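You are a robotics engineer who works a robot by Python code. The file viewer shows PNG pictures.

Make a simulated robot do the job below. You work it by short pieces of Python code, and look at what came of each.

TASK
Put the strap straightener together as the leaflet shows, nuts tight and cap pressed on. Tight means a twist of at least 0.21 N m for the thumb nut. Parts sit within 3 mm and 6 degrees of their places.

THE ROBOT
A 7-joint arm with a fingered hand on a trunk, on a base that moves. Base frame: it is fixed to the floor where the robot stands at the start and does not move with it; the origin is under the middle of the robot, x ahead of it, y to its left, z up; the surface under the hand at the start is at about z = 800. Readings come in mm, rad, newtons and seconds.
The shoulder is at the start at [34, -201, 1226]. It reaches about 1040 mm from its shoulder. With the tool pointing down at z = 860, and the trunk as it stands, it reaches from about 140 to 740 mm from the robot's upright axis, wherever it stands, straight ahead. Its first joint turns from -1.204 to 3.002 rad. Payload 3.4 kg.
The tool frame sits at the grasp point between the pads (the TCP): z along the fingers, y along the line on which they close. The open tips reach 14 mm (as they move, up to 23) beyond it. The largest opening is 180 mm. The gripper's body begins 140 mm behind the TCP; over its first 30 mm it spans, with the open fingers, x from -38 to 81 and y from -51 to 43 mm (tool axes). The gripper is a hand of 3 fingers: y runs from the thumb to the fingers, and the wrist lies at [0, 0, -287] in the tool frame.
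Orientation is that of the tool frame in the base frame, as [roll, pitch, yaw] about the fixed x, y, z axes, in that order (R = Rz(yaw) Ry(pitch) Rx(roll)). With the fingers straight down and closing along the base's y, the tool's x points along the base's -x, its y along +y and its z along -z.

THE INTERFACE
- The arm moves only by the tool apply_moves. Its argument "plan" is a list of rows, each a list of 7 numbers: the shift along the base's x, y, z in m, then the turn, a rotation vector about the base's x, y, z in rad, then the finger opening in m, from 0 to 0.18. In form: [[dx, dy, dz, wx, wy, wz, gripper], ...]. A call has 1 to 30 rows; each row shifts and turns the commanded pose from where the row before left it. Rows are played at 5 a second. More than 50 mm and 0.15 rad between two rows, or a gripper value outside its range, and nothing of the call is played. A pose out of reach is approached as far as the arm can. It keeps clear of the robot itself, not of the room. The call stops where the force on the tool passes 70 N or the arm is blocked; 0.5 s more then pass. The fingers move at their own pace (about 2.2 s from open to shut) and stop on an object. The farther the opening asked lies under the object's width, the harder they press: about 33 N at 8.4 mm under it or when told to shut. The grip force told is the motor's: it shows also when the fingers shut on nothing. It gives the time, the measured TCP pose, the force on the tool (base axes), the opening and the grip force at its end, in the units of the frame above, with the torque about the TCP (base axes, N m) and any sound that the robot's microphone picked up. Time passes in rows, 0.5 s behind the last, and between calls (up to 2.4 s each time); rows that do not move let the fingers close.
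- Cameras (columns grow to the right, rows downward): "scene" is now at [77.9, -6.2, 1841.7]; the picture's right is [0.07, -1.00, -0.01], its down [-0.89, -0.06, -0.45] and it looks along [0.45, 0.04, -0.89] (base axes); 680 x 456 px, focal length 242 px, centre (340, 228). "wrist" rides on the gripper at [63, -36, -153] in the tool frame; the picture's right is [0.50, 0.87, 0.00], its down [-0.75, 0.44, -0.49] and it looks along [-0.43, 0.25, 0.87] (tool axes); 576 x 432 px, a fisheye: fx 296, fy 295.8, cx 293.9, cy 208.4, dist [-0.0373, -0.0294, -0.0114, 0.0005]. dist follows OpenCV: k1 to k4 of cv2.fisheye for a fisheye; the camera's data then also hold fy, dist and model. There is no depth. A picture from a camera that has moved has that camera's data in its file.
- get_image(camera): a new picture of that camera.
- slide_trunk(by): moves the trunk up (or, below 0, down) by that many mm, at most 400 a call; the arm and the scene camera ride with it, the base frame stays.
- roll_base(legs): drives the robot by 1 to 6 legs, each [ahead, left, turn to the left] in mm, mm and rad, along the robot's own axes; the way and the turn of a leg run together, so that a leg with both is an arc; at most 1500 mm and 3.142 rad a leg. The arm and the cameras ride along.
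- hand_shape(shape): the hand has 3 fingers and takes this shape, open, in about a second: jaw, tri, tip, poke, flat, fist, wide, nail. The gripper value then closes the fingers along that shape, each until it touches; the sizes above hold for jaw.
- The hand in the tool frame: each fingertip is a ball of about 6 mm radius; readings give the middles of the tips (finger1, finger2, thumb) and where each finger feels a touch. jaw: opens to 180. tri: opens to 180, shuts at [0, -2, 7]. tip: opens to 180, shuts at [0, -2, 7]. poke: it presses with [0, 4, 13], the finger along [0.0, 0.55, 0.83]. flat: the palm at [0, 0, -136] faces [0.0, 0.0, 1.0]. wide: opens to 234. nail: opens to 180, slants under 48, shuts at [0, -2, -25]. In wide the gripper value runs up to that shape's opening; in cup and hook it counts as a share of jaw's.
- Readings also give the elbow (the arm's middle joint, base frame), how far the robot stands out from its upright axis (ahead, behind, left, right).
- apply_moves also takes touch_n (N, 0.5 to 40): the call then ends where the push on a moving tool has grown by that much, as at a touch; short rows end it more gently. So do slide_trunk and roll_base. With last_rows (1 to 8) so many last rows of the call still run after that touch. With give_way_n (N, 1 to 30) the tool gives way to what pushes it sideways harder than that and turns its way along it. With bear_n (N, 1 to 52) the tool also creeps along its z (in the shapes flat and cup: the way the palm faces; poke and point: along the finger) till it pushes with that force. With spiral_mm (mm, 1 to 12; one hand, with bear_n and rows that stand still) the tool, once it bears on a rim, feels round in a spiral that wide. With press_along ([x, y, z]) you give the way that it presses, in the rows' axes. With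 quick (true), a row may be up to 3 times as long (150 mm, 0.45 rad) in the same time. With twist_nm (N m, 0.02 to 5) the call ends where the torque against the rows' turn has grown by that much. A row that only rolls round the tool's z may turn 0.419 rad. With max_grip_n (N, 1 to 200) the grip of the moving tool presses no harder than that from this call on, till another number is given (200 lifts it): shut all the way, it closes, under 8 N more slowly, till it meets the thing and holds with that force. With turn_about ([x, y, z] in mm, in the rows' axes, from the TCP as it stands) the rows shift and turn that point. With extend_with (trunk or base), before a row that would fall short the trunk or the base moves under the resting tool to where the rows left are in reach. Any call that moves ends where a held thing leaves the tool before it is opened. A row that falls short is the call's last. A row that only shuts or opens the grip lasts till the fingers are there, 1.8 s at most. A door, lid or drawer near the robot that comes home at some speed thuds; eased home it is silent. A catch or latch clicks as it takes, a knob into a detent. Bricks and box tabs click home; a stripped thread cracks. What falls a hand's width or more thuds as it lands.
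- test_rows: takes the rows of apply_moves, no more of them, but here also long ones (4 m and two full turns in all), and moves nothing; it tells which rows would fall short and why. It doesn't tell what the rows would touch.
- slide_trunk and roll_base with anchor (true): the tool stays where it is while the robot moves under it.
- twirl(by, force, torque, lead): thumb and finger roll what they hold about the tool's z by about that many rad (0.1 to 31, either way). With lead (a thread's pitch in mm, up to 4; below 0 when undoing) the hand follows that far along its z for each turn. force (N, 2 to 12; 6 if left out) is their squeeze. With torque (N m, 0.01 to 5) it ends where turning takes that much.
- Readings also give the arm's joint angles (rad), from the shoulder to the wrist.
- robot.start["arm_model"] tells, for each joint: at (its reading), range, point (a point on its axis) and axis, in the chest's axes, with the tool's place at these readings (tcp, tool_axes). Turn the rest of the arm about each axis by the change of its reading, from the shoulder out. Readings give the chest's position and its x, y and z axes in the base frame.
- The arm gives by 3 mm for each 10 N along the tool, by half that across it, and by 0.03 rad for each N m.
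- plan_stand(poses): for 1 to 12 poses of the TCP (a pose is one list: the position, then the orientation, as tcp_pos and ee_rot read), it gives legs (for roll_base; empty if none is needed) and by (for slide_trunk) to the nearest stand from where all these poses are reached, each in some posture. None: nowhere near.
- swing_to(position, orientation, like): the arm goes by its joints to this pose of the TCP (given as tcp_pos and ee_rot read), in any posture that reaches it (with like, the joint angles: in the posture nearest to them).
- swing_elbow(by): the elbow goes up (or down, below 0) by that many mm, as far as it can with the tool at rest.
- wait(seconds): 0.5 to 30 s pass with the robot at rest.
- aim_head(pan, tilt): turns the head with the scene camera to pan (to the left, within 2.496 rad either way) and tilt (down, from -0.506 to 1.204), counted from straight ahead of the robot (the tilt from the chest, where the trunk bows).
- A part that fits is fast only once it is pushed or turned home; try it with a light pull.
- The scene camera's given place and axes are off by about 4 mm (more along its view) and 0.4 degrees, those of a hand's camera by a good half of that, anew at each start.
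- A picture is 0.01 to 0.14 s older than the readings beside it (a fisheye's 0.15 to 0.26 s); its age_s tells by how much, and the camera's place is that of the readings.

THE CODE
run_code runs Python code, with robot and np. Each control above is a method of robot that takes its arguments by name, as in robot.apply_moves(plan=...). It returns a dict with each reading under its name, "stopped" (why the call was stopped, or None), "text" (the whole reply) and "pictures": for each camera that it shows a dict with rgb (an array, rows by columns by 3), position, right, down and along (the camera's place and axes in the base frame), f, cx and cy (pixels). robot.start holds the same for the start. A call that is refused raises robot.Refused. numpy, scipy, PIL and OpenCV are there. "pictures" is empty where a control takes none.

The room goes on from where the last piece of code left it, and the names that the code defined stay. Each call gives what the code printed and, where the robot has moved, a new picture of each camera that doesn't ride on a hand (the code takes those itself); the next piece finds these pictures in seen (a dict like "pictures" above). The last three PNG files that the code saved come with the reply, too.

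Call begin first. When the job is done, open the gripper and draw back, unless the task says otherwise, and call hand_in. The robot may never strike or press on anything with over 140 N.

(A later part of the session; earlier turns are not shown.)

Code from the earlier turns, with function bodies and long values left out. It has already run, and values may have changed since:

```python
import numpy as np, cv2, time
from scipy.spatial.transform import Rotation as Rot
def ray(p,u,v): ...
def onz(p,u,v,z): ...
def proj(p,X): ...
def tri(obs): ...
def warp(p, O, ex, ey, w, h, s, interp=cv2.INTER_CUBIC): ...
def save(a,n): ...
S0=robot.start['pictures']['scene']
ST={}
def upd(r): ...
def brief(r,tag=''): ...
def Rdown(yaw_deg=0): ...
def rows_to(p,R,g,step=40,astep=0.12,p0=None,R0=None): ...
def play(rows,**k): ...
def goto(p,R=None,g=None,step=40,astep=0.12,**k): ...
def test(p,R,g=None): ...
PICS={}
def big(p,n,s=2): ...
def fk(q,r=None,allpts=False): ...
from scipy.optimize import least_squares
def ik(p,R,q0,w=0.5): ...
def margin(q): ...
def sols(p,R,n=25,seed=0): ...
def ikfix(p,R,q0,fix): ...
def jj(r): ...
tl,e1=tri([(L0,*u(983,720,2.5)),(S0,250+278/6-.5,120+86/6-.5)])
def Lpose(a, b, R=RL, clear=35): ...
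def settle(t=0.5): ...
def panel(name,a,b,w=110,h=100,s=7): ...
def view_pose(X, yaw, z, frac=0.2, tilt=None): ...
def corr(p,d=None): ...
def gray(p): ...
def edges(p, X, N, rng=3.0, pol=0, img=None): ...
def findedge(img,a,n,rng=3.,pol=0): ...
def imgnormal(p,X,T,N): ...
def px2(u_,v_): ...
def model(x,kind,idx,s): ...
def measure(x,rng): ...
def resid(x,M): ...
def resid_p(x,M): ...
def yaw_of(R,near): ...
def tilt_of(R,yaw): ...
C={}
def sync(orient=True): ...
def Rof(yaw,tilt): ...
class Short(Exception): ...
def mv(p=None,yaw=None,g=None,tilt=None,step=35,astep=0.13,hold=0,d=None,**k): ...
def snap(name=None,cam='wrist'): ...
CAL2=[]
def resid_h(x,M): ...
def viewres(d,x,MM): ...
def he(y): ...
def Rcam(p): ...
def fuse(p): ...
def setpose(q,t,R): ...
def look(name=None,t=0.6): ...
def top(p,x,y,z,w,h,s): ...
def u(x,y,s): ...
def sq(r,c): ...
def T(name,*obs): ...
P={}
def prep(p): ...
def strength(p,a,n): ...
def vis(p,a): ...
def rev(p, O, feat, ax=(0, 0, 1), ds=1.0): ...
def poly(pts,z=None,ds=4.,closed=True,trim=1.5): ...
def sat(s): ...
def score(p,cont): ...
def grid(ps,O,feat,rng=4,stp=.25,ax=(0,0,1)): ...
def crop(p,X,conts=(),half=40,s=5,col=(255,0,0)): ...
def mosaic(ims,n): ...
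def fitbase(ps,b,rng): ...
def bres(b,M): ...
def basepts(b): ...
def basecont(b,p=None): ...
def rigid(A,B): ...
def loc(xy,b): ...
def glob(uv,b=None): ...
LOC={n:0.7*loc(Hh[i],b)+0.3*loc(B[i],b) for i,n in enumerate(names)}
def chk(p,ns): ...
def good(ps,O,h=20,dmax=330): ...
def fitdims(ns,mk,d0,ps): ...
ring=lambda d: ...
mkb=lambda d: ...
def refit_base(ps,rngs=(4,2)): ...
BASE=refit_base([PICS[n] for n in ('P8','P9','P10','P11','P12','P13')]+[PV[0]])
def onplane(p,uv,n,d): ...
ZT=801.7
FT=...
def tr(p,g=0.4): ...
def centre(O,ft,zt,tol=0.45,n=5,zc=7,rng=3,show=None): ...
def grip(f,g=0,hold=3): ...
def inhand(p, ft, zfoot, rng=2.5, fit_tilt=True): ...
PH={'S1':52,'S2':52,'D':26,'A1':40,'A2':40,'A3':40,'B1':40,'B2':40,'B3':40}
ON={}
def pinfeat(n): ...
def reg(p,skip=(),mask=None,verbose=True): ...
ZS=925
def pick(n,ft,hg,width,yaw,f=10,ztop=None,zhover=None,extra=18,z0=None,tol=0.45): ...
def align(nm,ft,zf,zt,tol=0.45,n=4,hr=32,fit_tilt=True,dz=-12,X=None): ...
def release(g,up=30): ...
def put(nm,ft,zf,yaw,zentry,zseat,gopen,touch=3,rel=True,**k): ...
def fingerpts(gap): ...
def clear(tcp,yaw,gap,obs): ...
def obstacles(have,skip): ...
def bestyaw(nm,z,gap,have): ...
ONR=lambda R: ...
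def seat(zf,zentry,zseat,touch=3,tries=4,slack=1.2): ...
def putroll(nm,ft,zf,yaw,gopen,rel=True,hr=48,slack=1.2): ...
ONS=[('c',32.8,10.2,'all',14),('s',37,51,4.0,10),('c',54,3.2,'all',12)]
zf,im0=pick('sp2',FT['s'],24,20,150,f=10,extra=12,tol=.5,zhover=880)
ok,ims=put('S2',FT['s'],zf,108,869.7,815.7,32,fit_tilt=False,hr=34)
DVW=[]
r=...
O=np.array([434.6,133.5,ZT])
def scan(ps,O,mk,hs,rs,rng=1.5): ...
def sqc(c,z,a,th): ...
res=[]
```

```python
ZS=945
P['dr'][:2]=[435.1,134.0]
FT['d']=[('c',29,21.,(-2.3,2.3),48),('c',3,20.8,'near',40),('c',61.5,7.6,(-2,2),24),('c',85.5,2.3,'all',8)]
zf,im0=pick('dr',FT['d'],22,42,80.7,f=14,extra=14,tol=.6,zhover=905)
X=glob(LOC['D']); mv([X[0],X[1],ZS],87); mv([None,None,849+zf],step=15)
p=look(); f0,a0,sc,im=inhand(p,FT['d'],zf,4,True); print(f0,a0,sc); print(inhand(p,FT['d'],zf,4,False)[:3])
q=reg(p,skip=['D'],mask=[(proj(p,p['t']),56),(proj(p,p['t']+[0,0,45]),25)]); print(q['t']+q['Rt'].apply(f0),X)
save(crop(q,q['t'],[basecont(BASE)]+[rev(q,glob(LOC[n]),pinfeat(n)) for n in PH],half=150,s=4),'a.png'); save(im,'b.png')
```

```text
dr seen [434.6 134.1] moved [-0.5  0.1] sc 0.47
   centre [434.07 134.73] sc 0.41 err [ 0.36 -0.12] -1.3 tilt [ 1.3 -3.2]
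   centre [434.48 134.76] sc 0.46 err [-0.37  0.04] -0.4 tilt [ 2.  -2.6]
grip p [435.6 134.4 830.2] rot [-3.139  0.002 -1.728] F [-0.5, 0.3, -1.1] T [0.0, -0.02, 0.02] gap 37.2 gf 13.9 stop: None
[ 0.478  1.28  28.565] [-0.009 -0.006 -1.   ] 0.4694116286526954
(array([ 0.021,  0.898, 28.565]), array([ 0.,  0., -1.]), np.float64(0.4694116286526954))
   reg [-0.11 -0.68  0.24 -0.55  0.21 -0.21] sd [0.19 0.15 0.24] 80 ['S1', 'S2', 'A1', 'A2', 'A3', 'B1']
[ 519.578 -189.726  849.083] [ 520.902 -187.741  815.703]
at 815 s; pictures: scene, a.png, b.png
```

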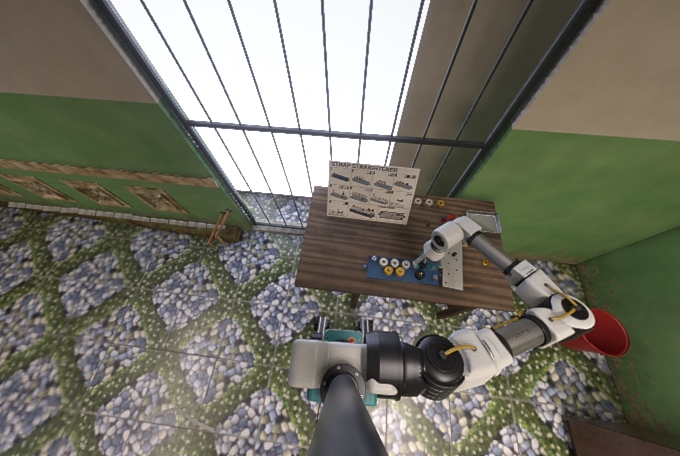

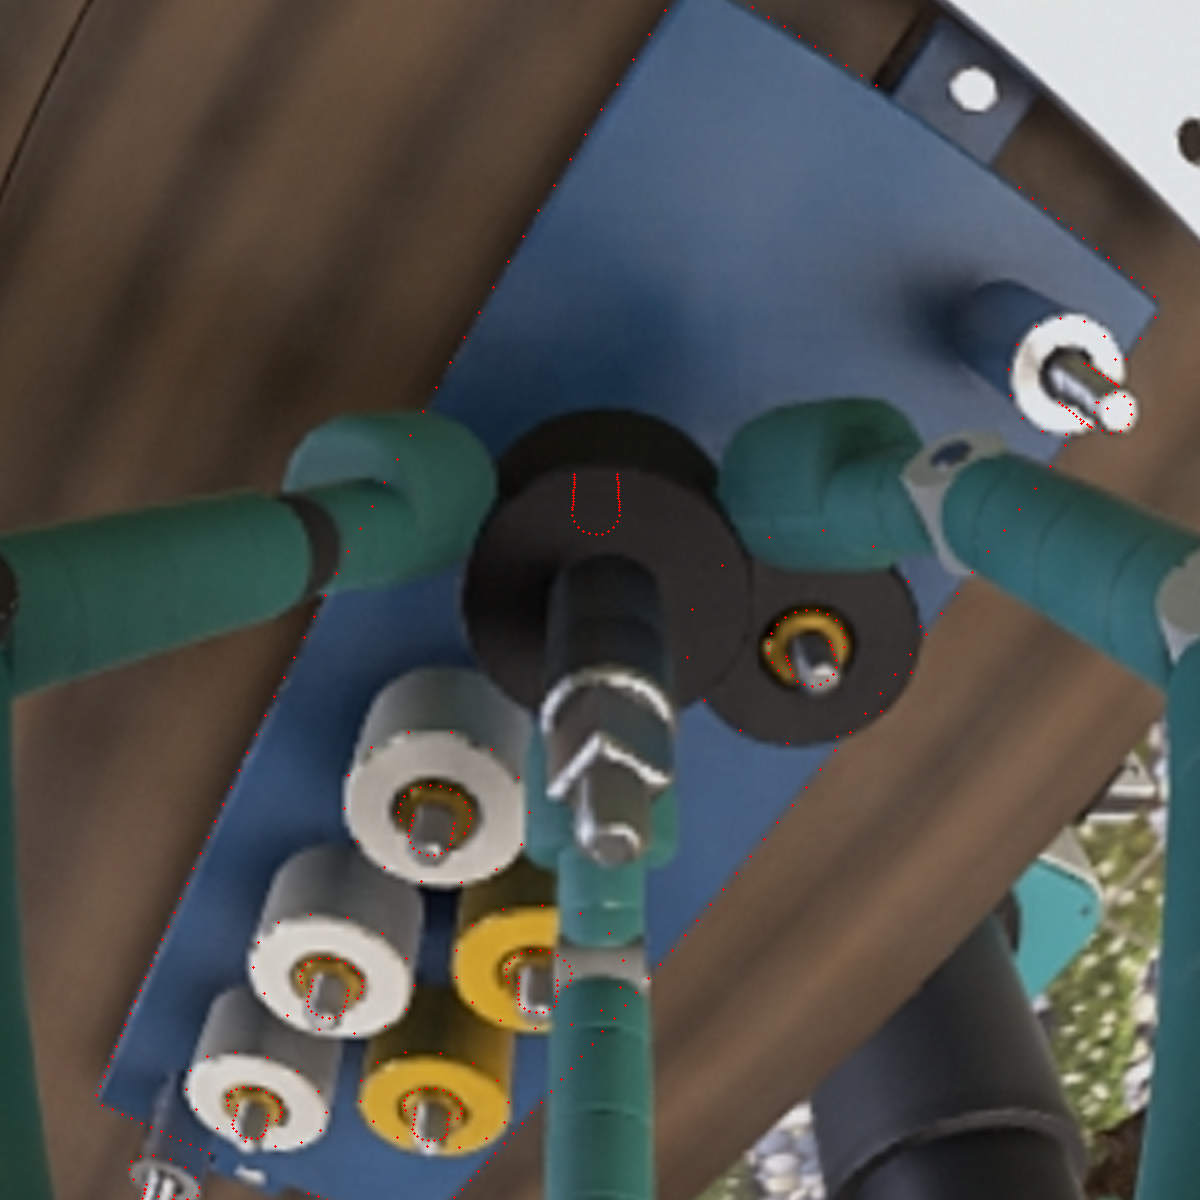

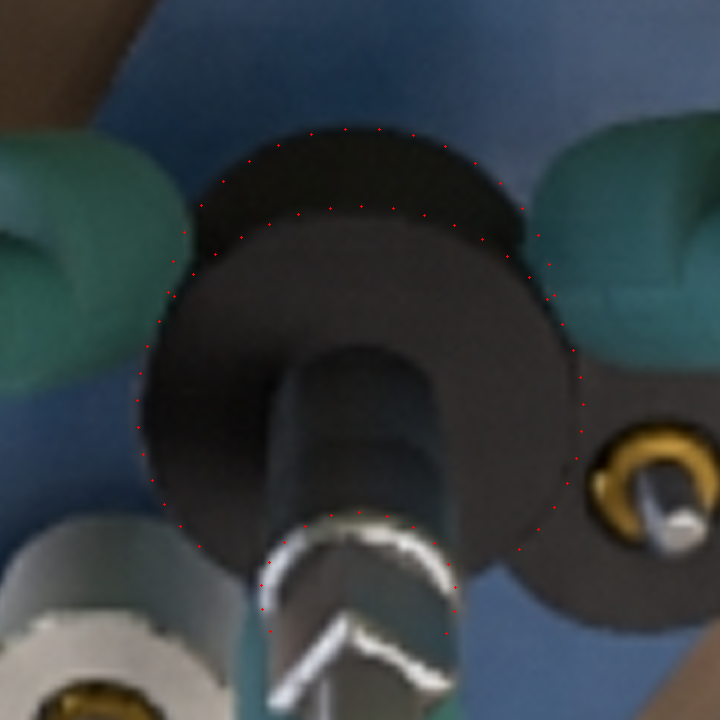

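```python
q,e,im=align('D',FT['d'],zf,848+zf,tol=.4,n=6,hr=56,fit_tilt=True,dz=0); assert np.linalg.norm(e)<1
ok,p=seat(zf,841.7,815.7); print(ok)
save(crop(p,p['t']+[0,0,20],half=90,s=5),'a.png')
save(top(p,*glob(LOC['D'])[:2],815.7+72.5,40,40,16),'b.png')
```

```text
reg [-0.27 -0.7   0.15 -0.47  0.16 -0.17] sd [0.19 0.15 0.24] 79 ['S1', 'S2', 'A1', 'A2', 'A3', 'B1']
   align foot [0.18 0.93] ax [0.004 0.012] sc 0.50 err [1.01 1.72] -1.1 gap 36.6
   align foot [0.29 0.88] ax [0.008 0.013] sc 0.44 err [-0.12  0.97] -1.6 gap 36.6
   align foot [0.21 0.66] ax [0.002 0.012] sc 0.46 err [-0.06 -0.83] 0.0 gap 36.6
   align foot [0.29 0.89] ax [0.008 0.013] sc 0.45 err [ 0.25 -0.66] 0.2 gap 36.6
   align foot [0.32 0.89] ax [0.007 0.013] sc 0.45 err [0.26 0.61] 0.2 gap 36.6
   align foot [0.28 0.86] ax [0.008 0.013] sc 0.45 err [ 0.3  -0.13] -0.2 gap 36.9
   ! ["stopped in row 18: the force on the tool changed by as much as was asked; the commanded pose now lies on the row's line, as far along as the tool got"]
   foot z 816.1 (seat 815.7) [-0.05  0.47 -1.15] 37.4
True
at 826 s; pictures: scene, a.png, b.png
```

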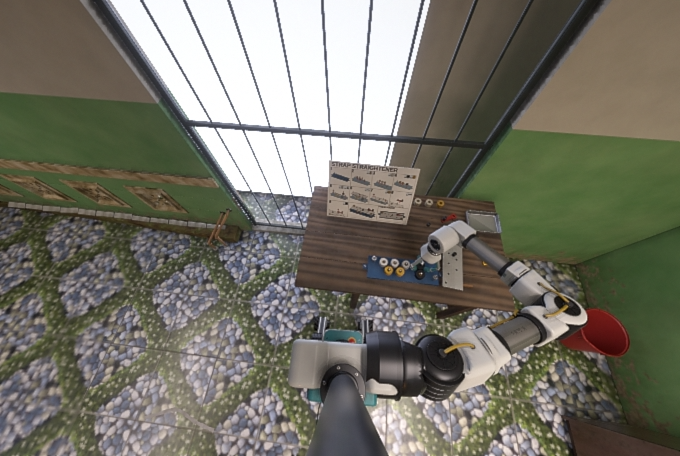

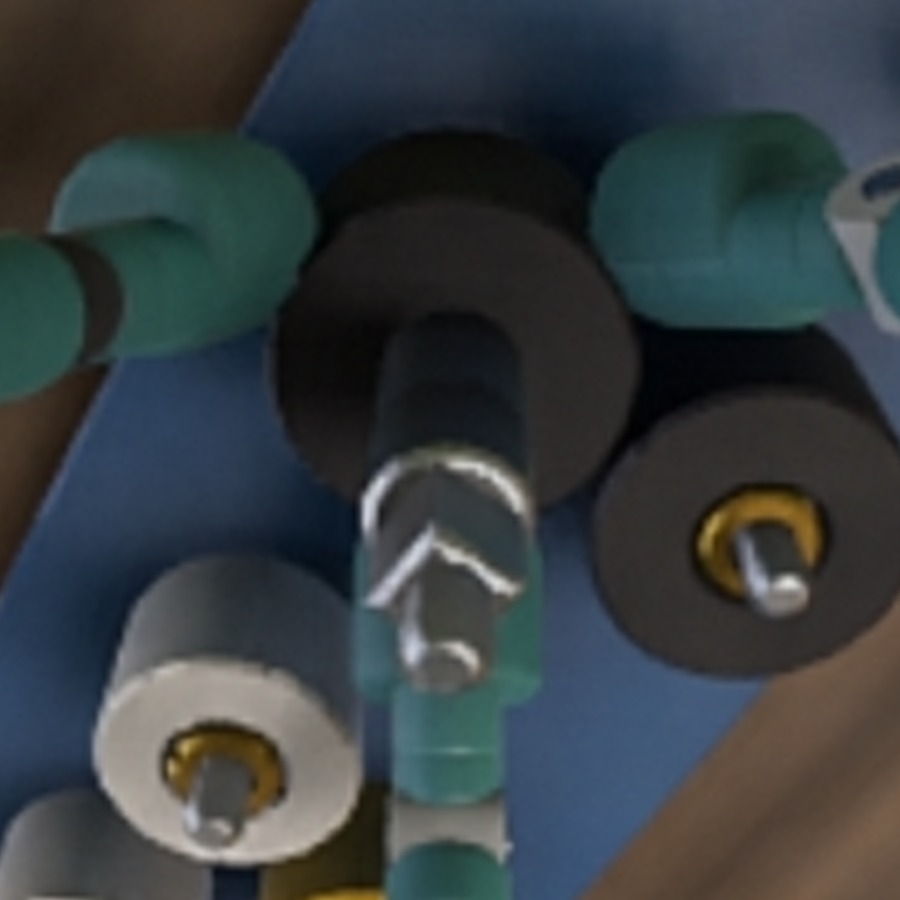

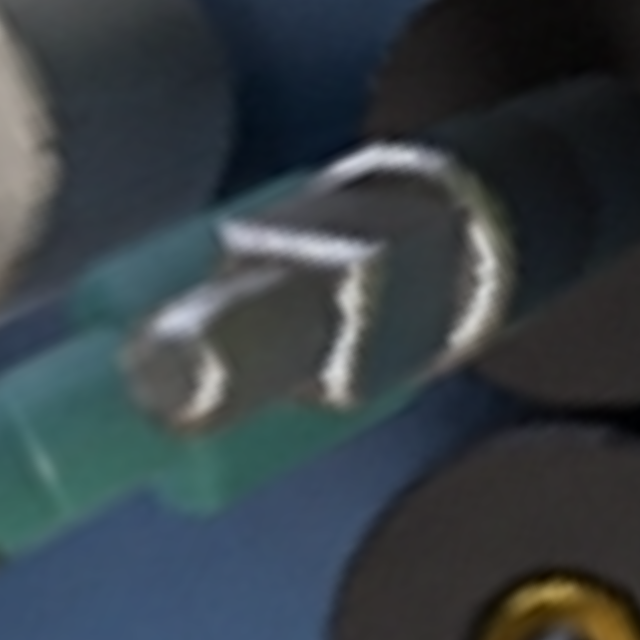

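```python
mv(yaw=C['yaw']+4.3,astep=.03)
r=mv(d=[0,0,-4],step=1,touch_n=3); p=look(); print(p['t'][2]-zf,ST['r']['mean force'])
mv(g=54,hold=1); p=look(); im1=top(p,*glob(LOC['D'])[:2],815.7+74,40,40,16)
mv(d=[0,0,75],step=10); mv([None,None,ZS]); p=look(); tr(p); im2=top(p,*glob(LOC['D'])[:2],815.7+74,40,40,16)
save(np.hstack([im1,im2]),'a.png')
ON['D']=[('c',61.5,7.6,(-2,2),24),('c',85.5,2.3,'all',8),('c',29,21.,(-2,2),20)]
mv(g=150); p=look(); big(p,'b.png',2.5)
```

```text
! ["stopped in row 4: the force on the tool changed by as much as was asked; the commanded pose now lies on the row's line, as far along as the tool got"]
815.820244755232 [-0.09, 0.1, -0.52]
at 837 s; pictures: scene, a.png, b.png
```

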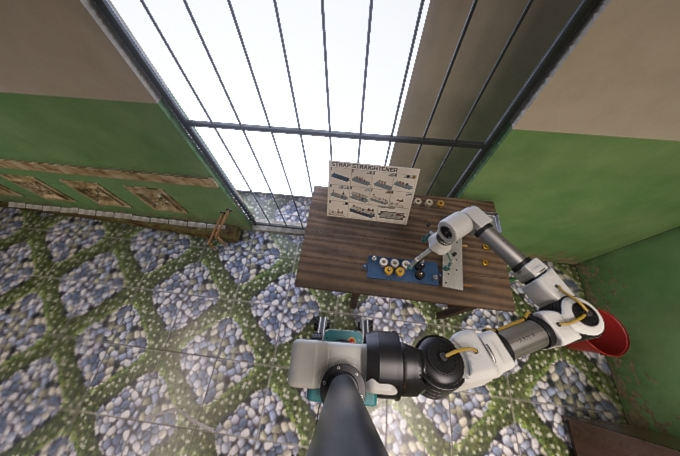

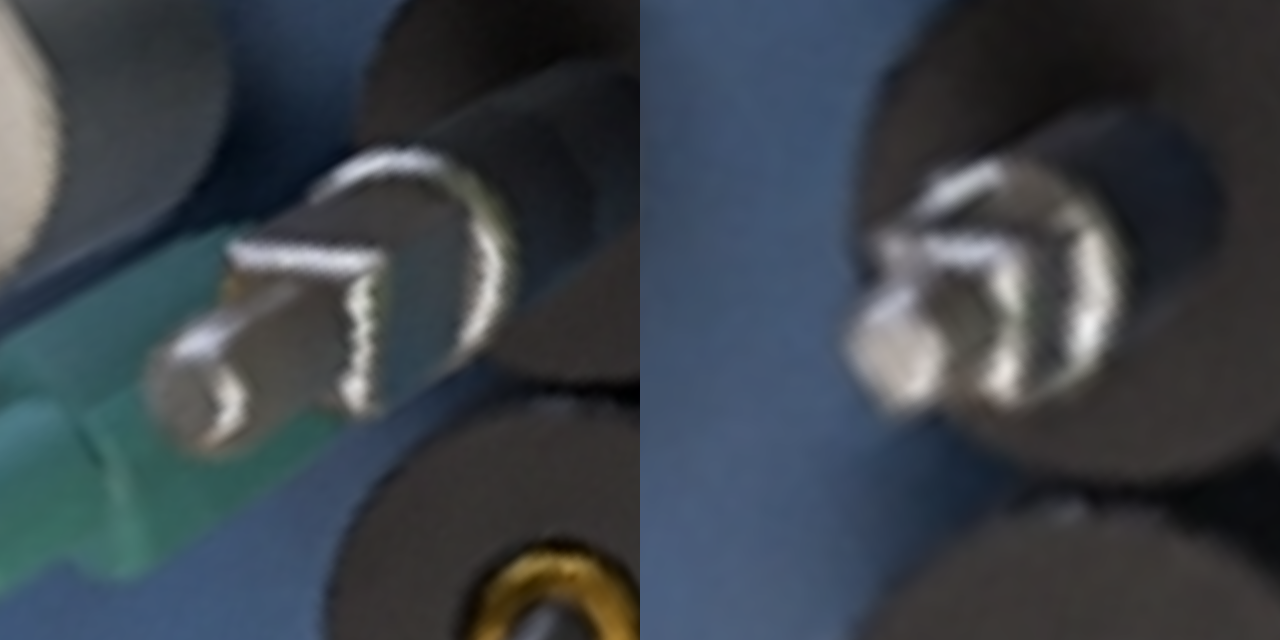

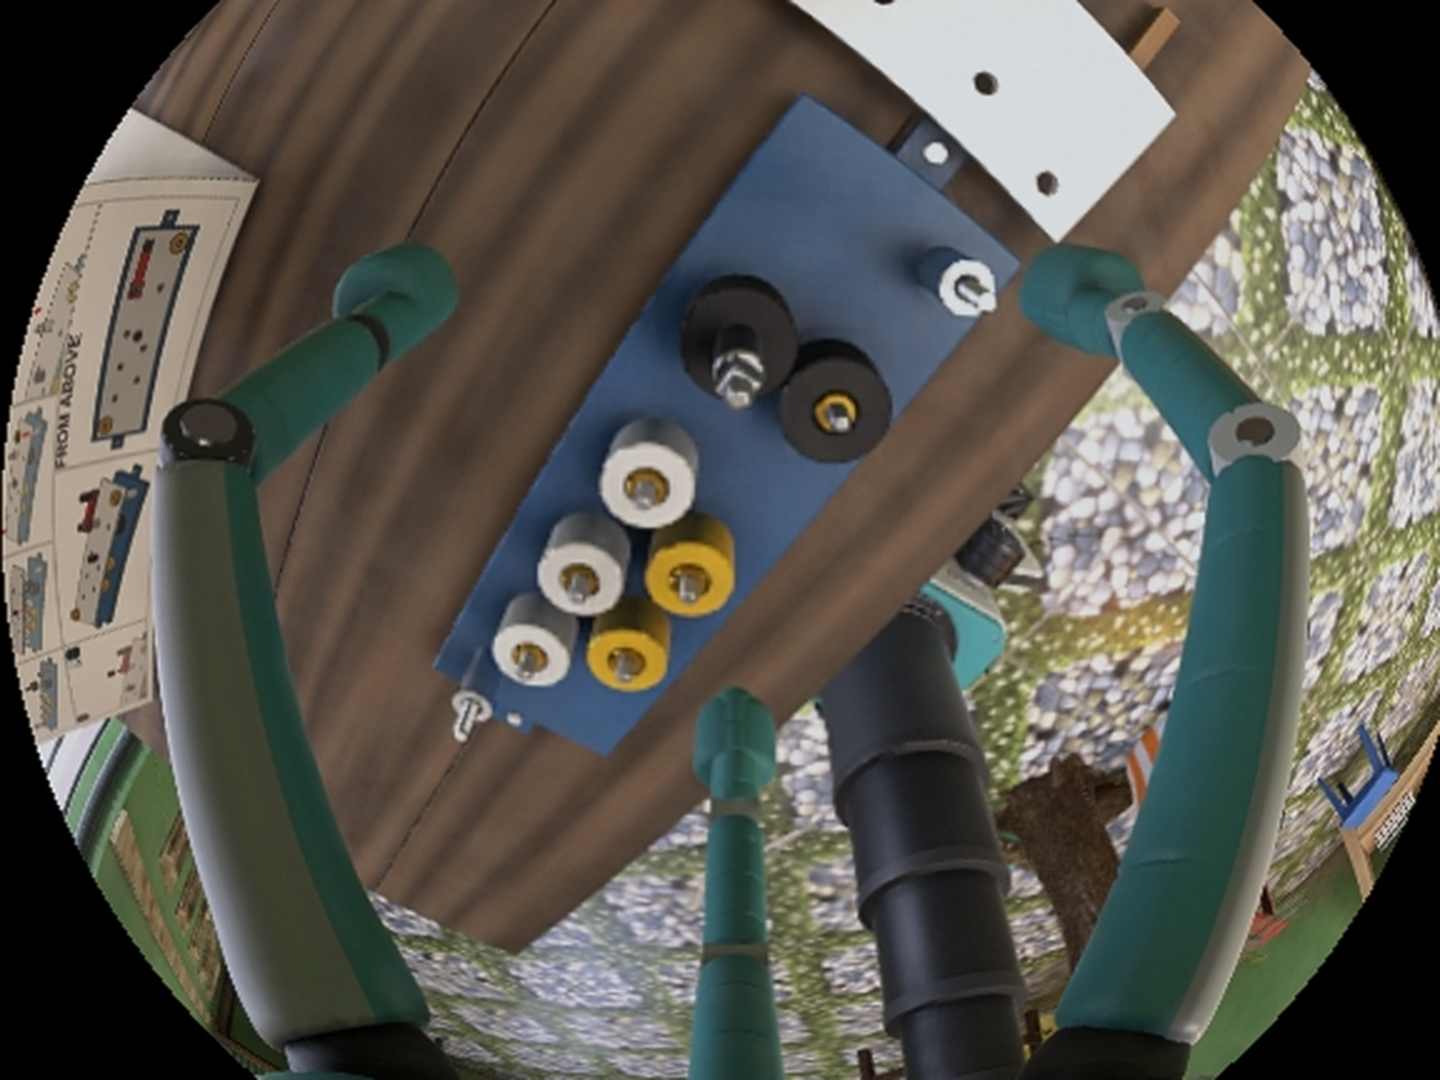

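```python
print(onz(S0,332,295,0),onz(S0,421,305,0))
mv([540,-30,985],60); jj(ST['r'])
r=upd(robot.roll_base(legs=[[10,-215,0]])); brief(r); print(r['robot x, y, heading'])
for i in range(8):
    r=settle(2.5); print(r['time'],r['tcp_pos'],r['robot x, y, heading'])
sync(False); jj(r)
```

```text
[443.773  89.351   0.   ] [ 415.461 -568.456   -0.   ]
    q [1.335, 0.939, -1.36, 1.948, -1.703, 1.641, 1.503] el [371.0, -339.3, 1257.8] ch [108.9, 150.8, 1310.1]
 p [ 548.2 -242.1  984.6] rot [ 3.137 -0.004 -2.09 ] F [0.0, -0.3, 0.4] T [-0.01, -0.02, -0.02] gap 150.8 gf 0.0 stop: None
[108.5, -58.0, -0.01]
842.9 [548.3, -243.3, 984.4] [108.6, -57.7, -0.01]
845.4 [548.3, -243.2, 984.4] [108.6, -57.7, -0.01]
847.9 [548.3, -243.3, 984.5] [108.6, -57.7, -0.01]
850.4 [548.3, -243.3, 984.4] [108.6, -57.7, -0.01]
852.9 [548.3, -243.3, 984.4] [108.6, -57.7, -0.01]
855.4 [548.3, -243.3, 984.4] [108.6, -57.7, -0.01]
857.9 [548.3, -243.3, 984.4] [108.6, -57.7, -0.01]
860.4 [548.3, -243.3, 984.4] [108.6, -57.7, -0.01]
    q [1.337, 0.937, -1.36, 1.948, -1.702, 1.641, 1.503] el [378.6, -551.1, 1256.7] ch [118.5, -62.9, 1310.7]
at 860 s; pictures: scene
```

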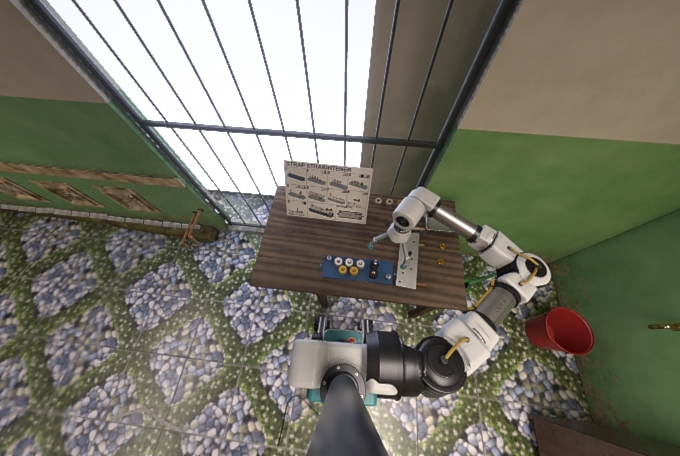

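```python
BV2=[]; E=[]
for k,(yaw,X,fr) in enumerate([(60,[510,-130,815],.25),(10,[510,-180,815],.3),(10,[510,-30,815],.3),(80,[510,-20,815],.3),(150,[510,-60,815],.3),(210,[510,-100,815],.3),(150,[510,-190,815],.3),(90,[510,-200,815],.3)]):
    p_,R_=view_pose(X,yaw,935,fr)
    r=mv(p_,yaw,g=180); p=look('E%d'%k,0.7); BV2.append(p)
    E.append(np.r_[yaw,p['t']-C['p'],(p['Rt']*Rof(C['yaw'],C['tilt']).inv()).as_rotvec()*1000])
E=np.array(E); print(E.round(2)); C['p']+=E[:,1:4].mean(0); C['yaw']+=np.degrees(E[:,6].mean()/1000)
BASE_old=BASE.copy(); BASE=refit_base(BV2,(6,3,2)); print(BASE)
RV=[]
for k,(yaw,X,fr,z) in enumerate([(60,[590,-355,830],.4,935),(150,[590,-355,830],.4,890),(60,[600,-520,810],.3,880),(-10,[600,-520,810],.3,880),(-10,[780,-350,810],.45,880),(40,[780,-310,810],.4,880)]):
    p_,R_=view_pose(X,yaw,z,fr)
    t=test(p_,R_).split('\n')[0]
    if k>=2 and 'every' not in t: print(k,t[:120]); continue
    r=mv(p_,yaw); p=look('R%d'%k,0.7); tr(p); RV.append(p); jj(r)
big(PICS['R2'],'a.png',2); big(PICS['R5'],'b.png',2)
```

```text
[[ 60.    -0.61   0.95   0.12  -0.11   5.33   4.35]
 [ 10.     0.5    2.     0.52   6.36   4.41   4.25]
 [ 10.    -0.78   1.78   0.13   5.37   4.83   3.79]
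 [ 80.     0.85   1.01   1.45  -4.42   6.75   7.24]
 [150.     1.57   0.73   0.73   0.92   3.34   0.38]
 [210.    -0.48   1.9   -0.72   3.04   0.55   7.28]
 [150.    -1.3    0.78  -1.1   -2.9   -0.07   4.14]
 [ 90.    -1.31   0.39   0.47  -6.84   4.57   4.97]]
base shift [ 0.614  0.274 -0.568] 908
[ 504.309 -111.688  815.703   -0.055  165.073   55.243]
    q [1.309, 1.168, -1.445, 1.724, -1.696, 1.468, 1.073] el [304.9, -599.8, 1266.4] ch [118.1, -65.6, 1312.2]
    q [1.311, 1.059, -1.543, 1.67, -1.733, 1.375, -0.429] el [338.8, -577.9, 1255.3] ch [118.2, -63.5, 1311.1]
    q [1.234, 1.257, -1.489, 1.468, -1.66, 1.319, 0.737] el [270.1, -617.3, 1265.1] ch [118.1, -65.4, 1312.1]
    q [1.23, 1.255, -1.48, 1.454, -1.655, 1.321, 1.948] el [274.9, -610.8, 1263.7] ch [118.2, -64.4, 1310.8]
    q [1.316, 0.756, -1.484, 1.079, -1.696, 1.395, 2.063] el [424.8, -503.2, 1235.8] ch [119.9, -62.8, 1312.0]
    q [1.335, 0.653, -1.494, 0.97, -1.691, 1.396, 1.187] el [446.9, -468.3, 1235.5] ch [120.1, -62.5, 1312.0]
at 902 s; pictures: scene, a.png, b.png
```

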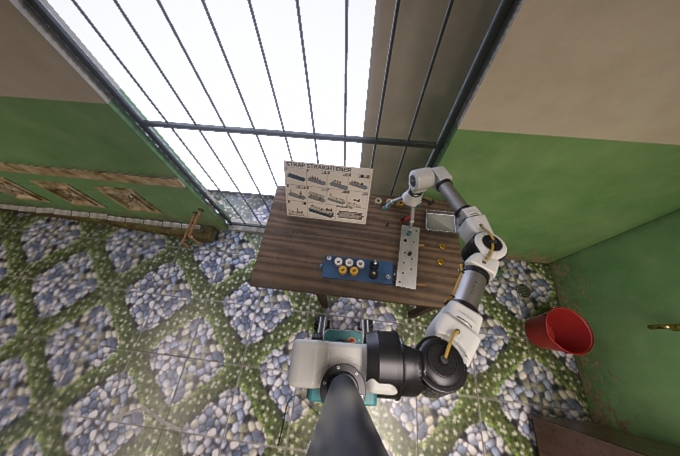

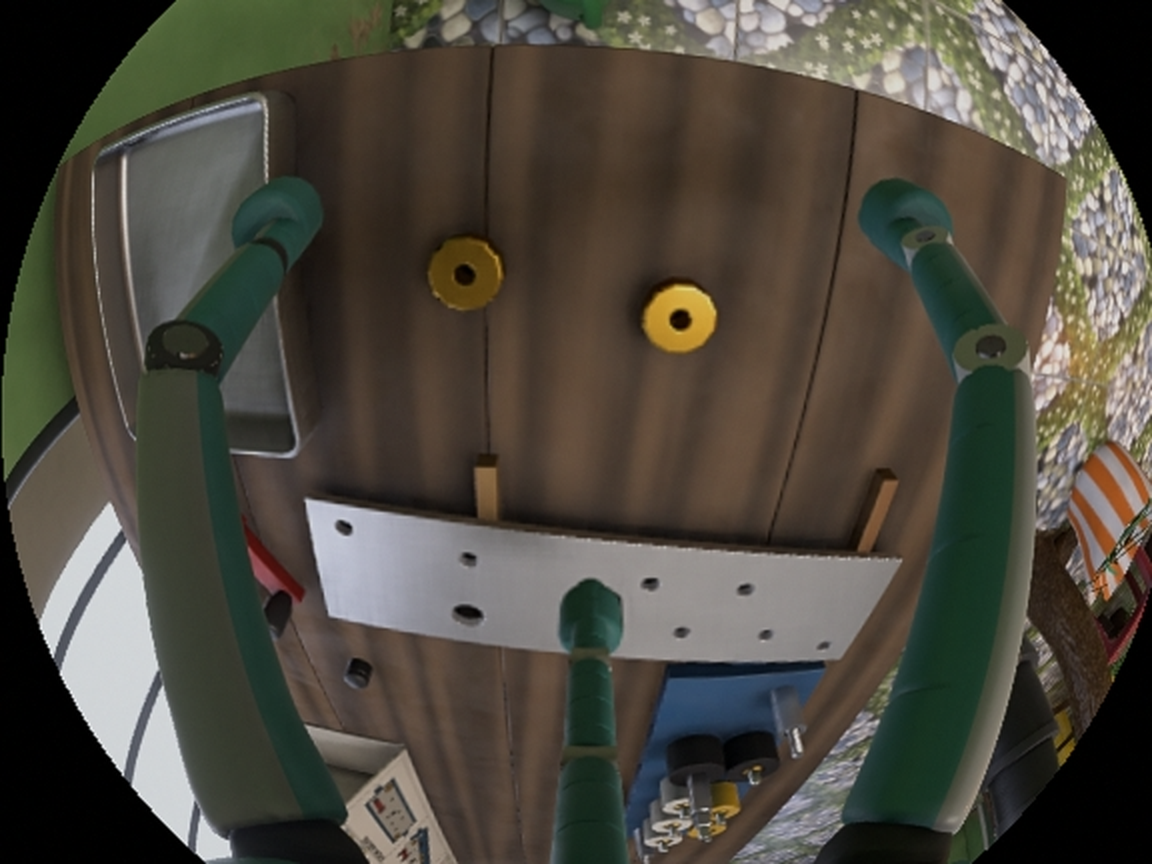

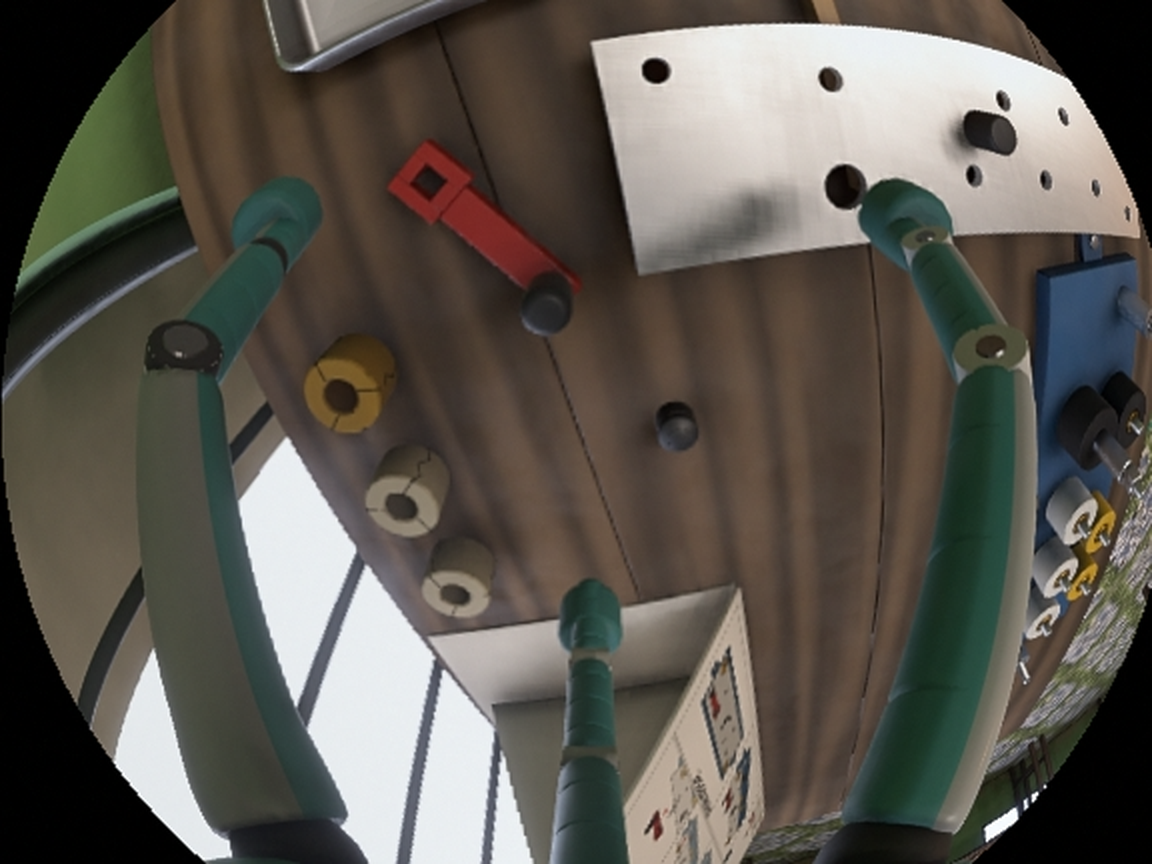

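```python
src=r'''
PL=dict(hl=159.3,hw=44.8,r=4.85,rb=9.1,cu=0.,cv=0.)
def plateR(v): return Rot.from_rotvec([v[3],v[4],0])*Rot.from_euler('z',v[5])
def platecont():
    X=[];N=[];I=[]
    s=np.arange(0,6.28,.3); d=np.c_[np.cos(s),np.sin(s),0*s]
    for k,n in enumerate(LOC):
        X.append(np.r_[LOC[n],0]+(PL['rb'] if n=='D' else PL['r'])*d); N.append(-d); I+=[k]*len(s)
    for sg in (1,-1):
        t=np.arange(-155,156,5.); X.append(np.c_[t,0*t+sg*PL['hw']+PL['cv'],0*t]); N.append(np.tile([0,sg,0.],(len(t),1))); I+=[10+(sg<0)]*len(t)
        t=np.arange(-40,41,4.); X.append(np.c_[0*t+sg*PL['hl']+PL['cu'],t,0*t]); N.append(np.tile([sg,0,0.],(len(t),1))); I+=[12+(sg<0)]*len(t)
    return np.vstack(X),np.vstack(N),np.array(I)
def platepts(v):
    X,N,I=platecont(); R=plateR(v); return R.apply(X)+v[:3],R.apply(N),I
def fitplate(ps,v,rngs=(5,3,1.8),sig=(5,5,2,.03,.03,.05),pol=-1,near=-0.15):
    v0=np.array(v,float); v=v0.copy(); sig=np.array(sig)
    for rng in rngs:
        M=[]
        for p in ps:
            prep(p); X,N,I=platepts(v); a,n=imgnormal(p,X,np.cross(N,[0,0,1]),N)
            e,st,ok=findedge(gray(p),a,n,rng,pol); w=X-p['position']; w/=np.linalg.norm(w,axis=1)[:,None]
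            ok&=vis(p,a)&(st>12)&((w*N).sum(1)>near)&(np.linalg.norm(a-[294,208],axis=1)<275)
            M.append((p,ok,e,n))
        def f(v):
            X=platepts(v)[0]
            return np.concatenate([sq(((proj(p,X)-e)*n).sum(1)[ok],.35)*.7 for p,ok,e,n in M]+[(v-v0)/sig])
        s=least_squares(f,v,x_scale=[1,1,1,.01,.01,.01]); v=s.x
    sd=np.sqrt(np.diag(np.linalg.inv(s.jac.T@s.jac)))
    X,N,I=platepts(v); res=np.concatenate([((proj(p,X)-e)*n).sum(1)[ok] for p,ok,e,n in M]); II=np.concatenate([I[ok] for p,ok,e,n in M])
    return v,sd,res,II,M
'''
open('h14.py','w').write(src); exec(src)
v=np.array([587.5,-355.5,819.9,0,0,-0.1445])
ps=[PICS['R0'],PICS['R1']]+[fuse(PICS[n]) for n in CAL2[:21:2]]
v,sd,res,II,M=fitplate(ps,v); print(v,sd,np.median(abs(res)))
for k in np.unique(II): print(k,(II==k).sum(),np.median(res[II==k]).round(2),end='; ')
print()
print('knob',scan(ps,[v[0],v[1],819.9],lambda h,R:[('c',h,R,'all',32),('s',2,h-1,R,8)],np.arange(18,32.),[8,8.5,9,9.5],2.5))
VP,sd,res,II,M=fitplate(ps[:2],v); print(VP,sd)
save(mosaic([crop(p,[v[0],v[1],830],half=30,s=6) for p in (PICS['R0'],PICS['R1'],PICS['R4'],PICS['R5'])],4),'a.png')
```

```text
[ 588.27  -356.14   820.596   -0.004    0.001   -0.143] [0.024 0.016 0.038 0.001 0.    0.   ] 0.39779489111635036
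0 119 -0.19; 1 193 -0.2; 2 186 -0.1; 3 197 -0.0; 4 194 0.0; 5 185 -0.1; 6 188 -0.0; 7 173 -0.1; 8 130 0.0; 10 751 -0.1; 11 687 -0.19; 12 160 -0.1; 13 197 -0.0; 
knob [(0.545, 19.0, 8.0, [590.77, -358.64]), (0.544, 18.0, 8.0, [590.77, -358.64]), (0.541, 20.0, 8.0, [590.77, -358.64])]
[ 588.377 -356.012  820.961   -0.004   -0.001   -0.143] [0.057 0.041 0.089 0.003 0.001 0.   ]
at 902 s; pictures: a.png
```

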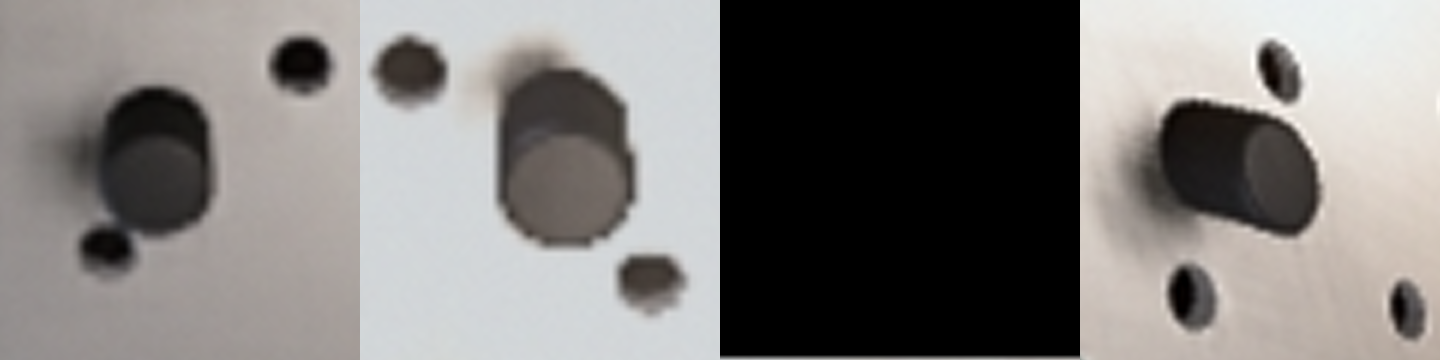

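```python
rs_=scan(ps,[590.8,-358.6,820.6],lambda h,R:[('c',h,R,'all',32),('s',2,h-1,R,8),('c',0,R,'near',32)],np.arange(16,26.),[7.5,8,8.5],2.5); print(rs_)
hk,Rk=rs_[0][1:3]; P['knob']=np.r_[rs_[0][3],820.6]
print('knob local',plateR(v).inv().apply(P['knob']-v[:3]))
FT['n']=[('c',hk,Rk,'all',32),('s',2,hk-1,Rk,8),('c',0,Rk,'near',32)]
mv([None,None,ZS]); mv([P['knob'][0],P['knob'][1],ZS],232,g=40); mv([None,None,864],step=25); jj(ST['r'])
p=look(); tr(p,.7); Q,sc=grid([p],P['knob'],FT['n'],4); print(Q,sc)
v1,sd,res,II,M=fitplate([p],VP); print(v1,sd)
save(crop(p,p['t'],[platepts(v1)[0],rev(p,Q,FT['n'])],half=280,s=2)[130:900],'a.png')
```

```text
[(0.763, 19.0, 8.5, [591.64, -359.76]), (0.759, 20.0, 8.5, [591.65, -359.75]), (0.755, 18.0, 8.5, [591.63, -359.77])]
knob local [ 3.852 -3.103 -0.007]
    q [1.309, 1.082, -1.62, 1.691, -1.74, 1.297, -1.847] el [332.1, -585.3, 1255.7] ch [117.7, -63.0, 1311.7]
[ 590.909 -360.388  820.6  ] 0.8489850447635968
[ 587.361 -356.588  820.371   -0.001   -0.001   -0.142] [0.072 0.045 0.102 0.002 0.001 0.001]
at 911 s; pictures: scene, a.png
```

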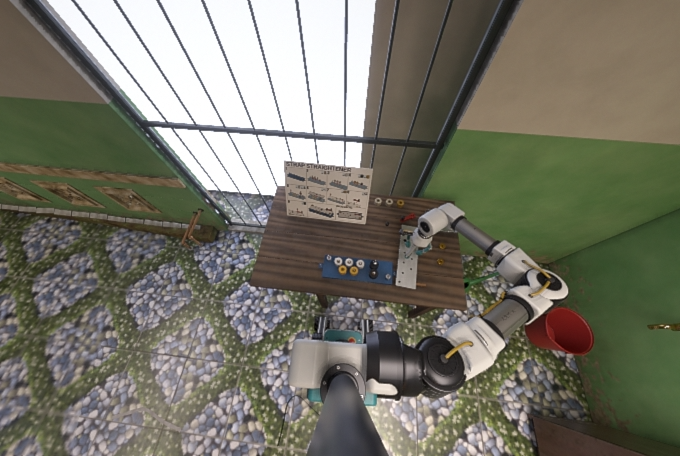

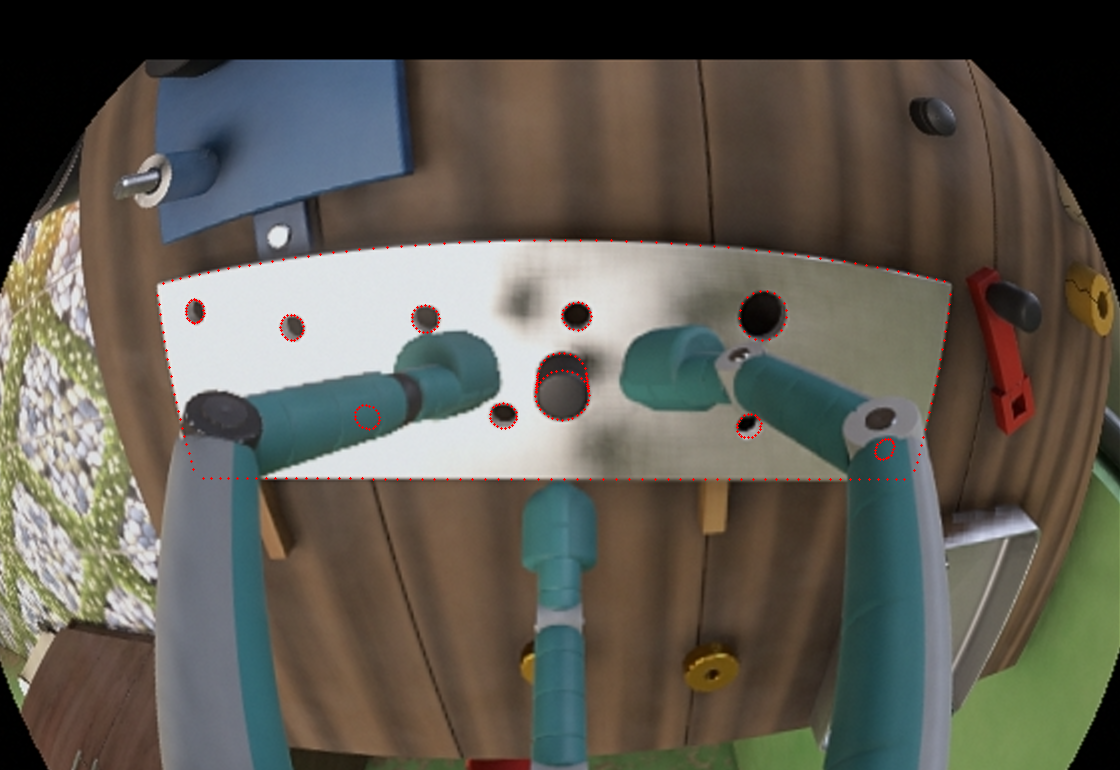

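```python
zg=820.5+10.5+7
mv([Q[0],Q[1],None],g=34); r=mv([None,None,zg],step=4,touch_n=4); assert not r['stopped']
Q,p=centre(Q,FT['n'],zg,tol=.5)
r=grip(25); print(r['text'])
def plate_in_hand(p,vh,**k):
    q=setpose(prep(p),[0,0,0],Rdown(0))
    return fitplate([q],vh,**k)+(q,)
p=look(); v1=fitplate([p],v1)[0]
Rh=Rdown(0)*p['Rt'].inv(); Rp=Rh*plateR(v1); yw=Rp.as_euler('ZYX')[0]
VH=np.r_[Rh.apply(v1[:3]-p['t']),0,0,yw]; VH,sd,res,II,M,q=plate_in_hand(p,VH); print('in hand',VH,sd)
mv(d=[0,0,8],step=2); p=look(t=1); print(ST['r']['mean force'],ST['r']['ft_torque'],ST['r']['finger_gap'],ST['r']['gripper_force'])
VH,sd,res,II,M,q=plate_in_hand(p,VH,rngs=(8,5,3,1.8)); print('in hand',VH,sd,np.median(abs(res)))
save(crop(q,[0,0,0],[platepts(VH)[0]],half=280,s=2)[130:900],'a.png')
```

```text
centre [ 591.22 -360.42] sc 0.77 err [ 0.73 -0.24] 1.0 tilt [ 4.9 -3.1]
   centre [ 591.24 -360.09] sc 0.80 err [-0.21 -0.17] 0.5 tilt [ 5.4 -2. ]
grip p [ 591.8 -359.8  836.3] rot [-3.141 -0.005  0.905] F [-0.9, -1.1, 0.3] T [-0.02, -0.04, -0.01] gap 15.7 gf 17.4 stop: None
time: 917.2
tcp_pos: [591.8, -359.8, 836.3]
ee_rot: [-3.141, -0.005, 0.905]
force: [-0.9, -1.1, 0.3]
mean force: [-0.14, -0.31, 0.12]
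ft_torque: [-0.02, -0.04, -0.01]
finger_gap: 15.7
gripper_force: 17.4
shape: tip
fingertips: [[10.9, 6.3, 6.7], [-10.0, 6.6, 6.7], [-0.6, -12.4, 5.2]]
touch: [[7.9, 5.3, 6.7], [-7.9, 3.5, 7.8], [0.2, -8.5, 6.4]]
joint angles: [1.267, 1.059, -1.63, 1.658, -1.765, 1.25, -1.848]
elbow: [335.9, -579.6, 1244.0]
joints allow a turn about the tool's z of: [4.887, -1.047]
trunk travel left (down, up): [-416.0, 126.0]
robot x, y, heading: [108.6, -57.7, -0.01]
stands out: [575.0, 287.0, 271.0, 600.0]
chest position: [118.1, -63.3, 1311.6]
chest axes: [[0.9999, -0.0062, -0.0128], [0.0063, 1.0, 0.0055], [0.0128, -0.0056, 0.9999]]
head pan, tilt: [0.068, 1.1]
in hand [ -0.894  -5.109 -16.685   0.     -0.005   2.092] [0.052 0.065 0.081 0.001 0.002 0.   ]
[0.15, -0.06, -4.3] [-0.02, -0.03, 0.01] 15.5 25.0
in hand [ -0.965  -5.402 -16.558  -0.016  -0.004   2.098] [0.053 0.065 0.081 0.001 0.002 0.   ] 0.20090958236955142
at 920 s; pictures: scene, a.png
```

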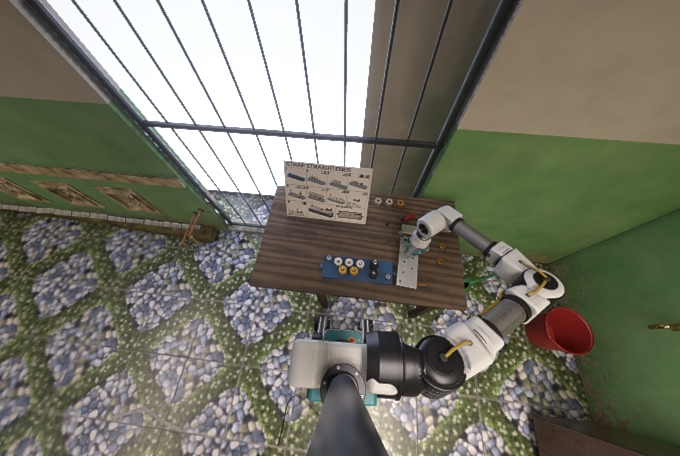

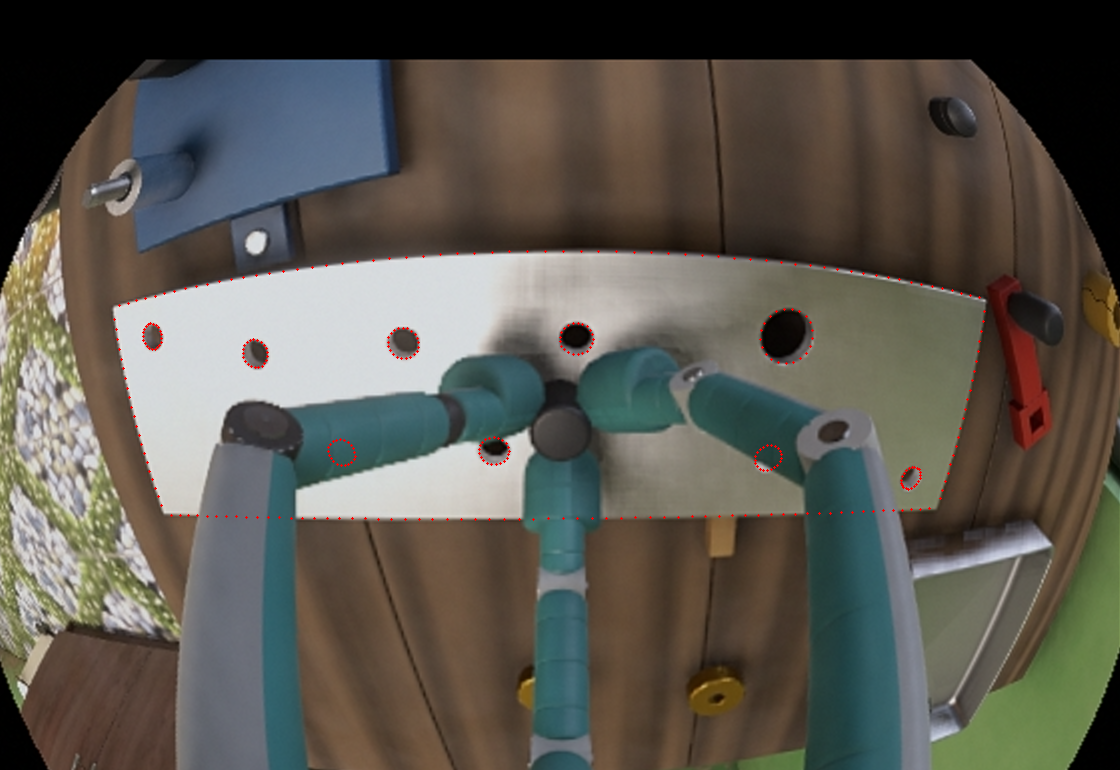

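```python
p=look(t=4); VH0=VH.copy(); VH,sd,res,II,M,q=plate_in_hand(p,VH); print('in hand',VH,VH-VH0)
assert abs(VH[2]-VH0[2])<.5 and np.abs(VH[3:]-VH0[3:]).max()<.015
r=mv([None,None,950],step=10); brief(r)
p=look(); VH,sd,res,II,M,q=plate_in_hand(p,VH); print('in hand',VH)
def plate_world(p,VH):
    Rw=p['Rt']*Rdown(0).inv(); return p['t']+Rw.apply(VH[:3]),Rw*plateR(VH)
def plate_goal(VH,ztop):
    Rg=Rot.from_euler('z',BASE[3]-np.pi/2); Rw=Rg*plateR(VH).inv()
    t=np.array([BASE[0],BASE[1],ztop])-Rw.apply(VH[:3]); Rt=Rw*Rdown(0); yw=yaw_of(Rt,147)
    return t,yw,tilt_of(Rt,yw)
t,yw,tl=plate_goal(VH,933); print(t,yw,tl)
r=mv(t,yw,tilt=tl,step=12,astep=.06); brief(r); jj(r)
p=look(t=1); tr(p); VH,sd,res,II,M,q=plate_in_hand(p,VH); print('in hand',VH,sd,np.median(abs(res)))
X,Rp=plate_world(p,VH); print(X,Rp.as_euler('xyz'),BASE[3]-np.pi/2)
save(crop(q,[0,0,0],[platepts(VH)[0]],half=280,s=2)[130:900],'a.png')
```

```text
in hand [ -0.93   -5.497 -16.539  -0.016  -0.001   2.08 ] [ 0.035 -0.095  0.019  0.     0.003 -0.018]
Traceback (most recent call last):
  File "code71", line 3, in <module>
    assert abs(VH[2]-VH0[2])<.5 and np.abs(VH[3:]-VH0[3:]).max()<.015
           ^^^^^^^^^^^^^^^^^^^^^^^^^^^^^^^^^^^^^^^^^^^^^^^^^^^^^^^^^^
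AssertionError
at 924 s; pictures: scene
```

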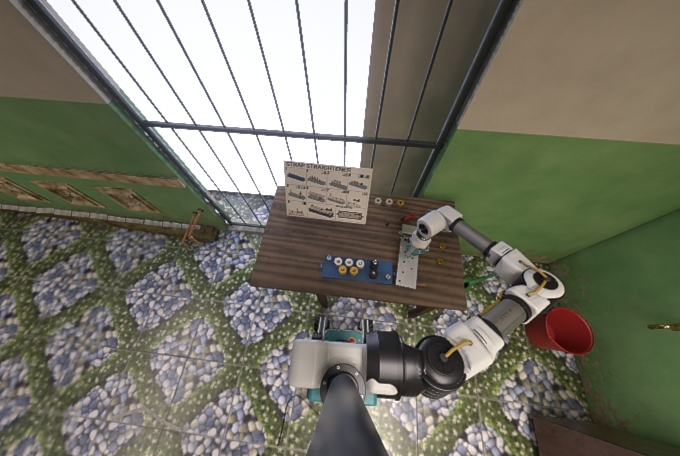

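```python
for i in range(10):
    p=look(t=0.5 if i<6 else 2); VH,sd,res,II,M,q=plate_in_hand(p,VH); print(ST['r']['time'],VH.round(4).tolist(),ST['r']['gripper_force'],ST['r']['finger_gap'])
```

```text
924.6 [-0.9356, -5.4987, -16.5365, -0.0166, -0.001, 2.0796] 24.8 15.6
925.1 [-0.9336, -5.5079, -16.536, -0.0165, -0.0009, 2.0796] 25.5 15.6
925.6 [-0.9293, -5.5038, -16.5417, -0.0164, -0.001, 2.0797] 24.8 15.6
926.1 [-0.9293, -5.5118, -16.5339, -0.0164, -0.001, 2.0797] 24.7 15.6
926.7 [-0.9299, -5.5053, -16.5444, -0.0163, -0.0012, 2.0797] 25.0 15.6
927.2 [-0.9351, -5.5007, -16.5385, -0.0165, -0.001, 2.0796] 25.2 15.5
929.2 [-0.9394, -5.6365, -16.5773, -0.0103, -0.0041, 2.0844] 25.0 15.5
931.2 [-0.9396, -5.6342, -16.5814, -0.0102, -0.0044, 2.0842] 25.0 15.5
933.2 [-0.9407, -5.6292, -16.5805, -0.0105, -0.0042, 2.0843] 25.0 15.5
935.2 [-0.9388, -5.6384, -16.5862, -0.0101, -0.0044, 2.0842] 24.9 15.5
at 935 s; pictures: scene
```

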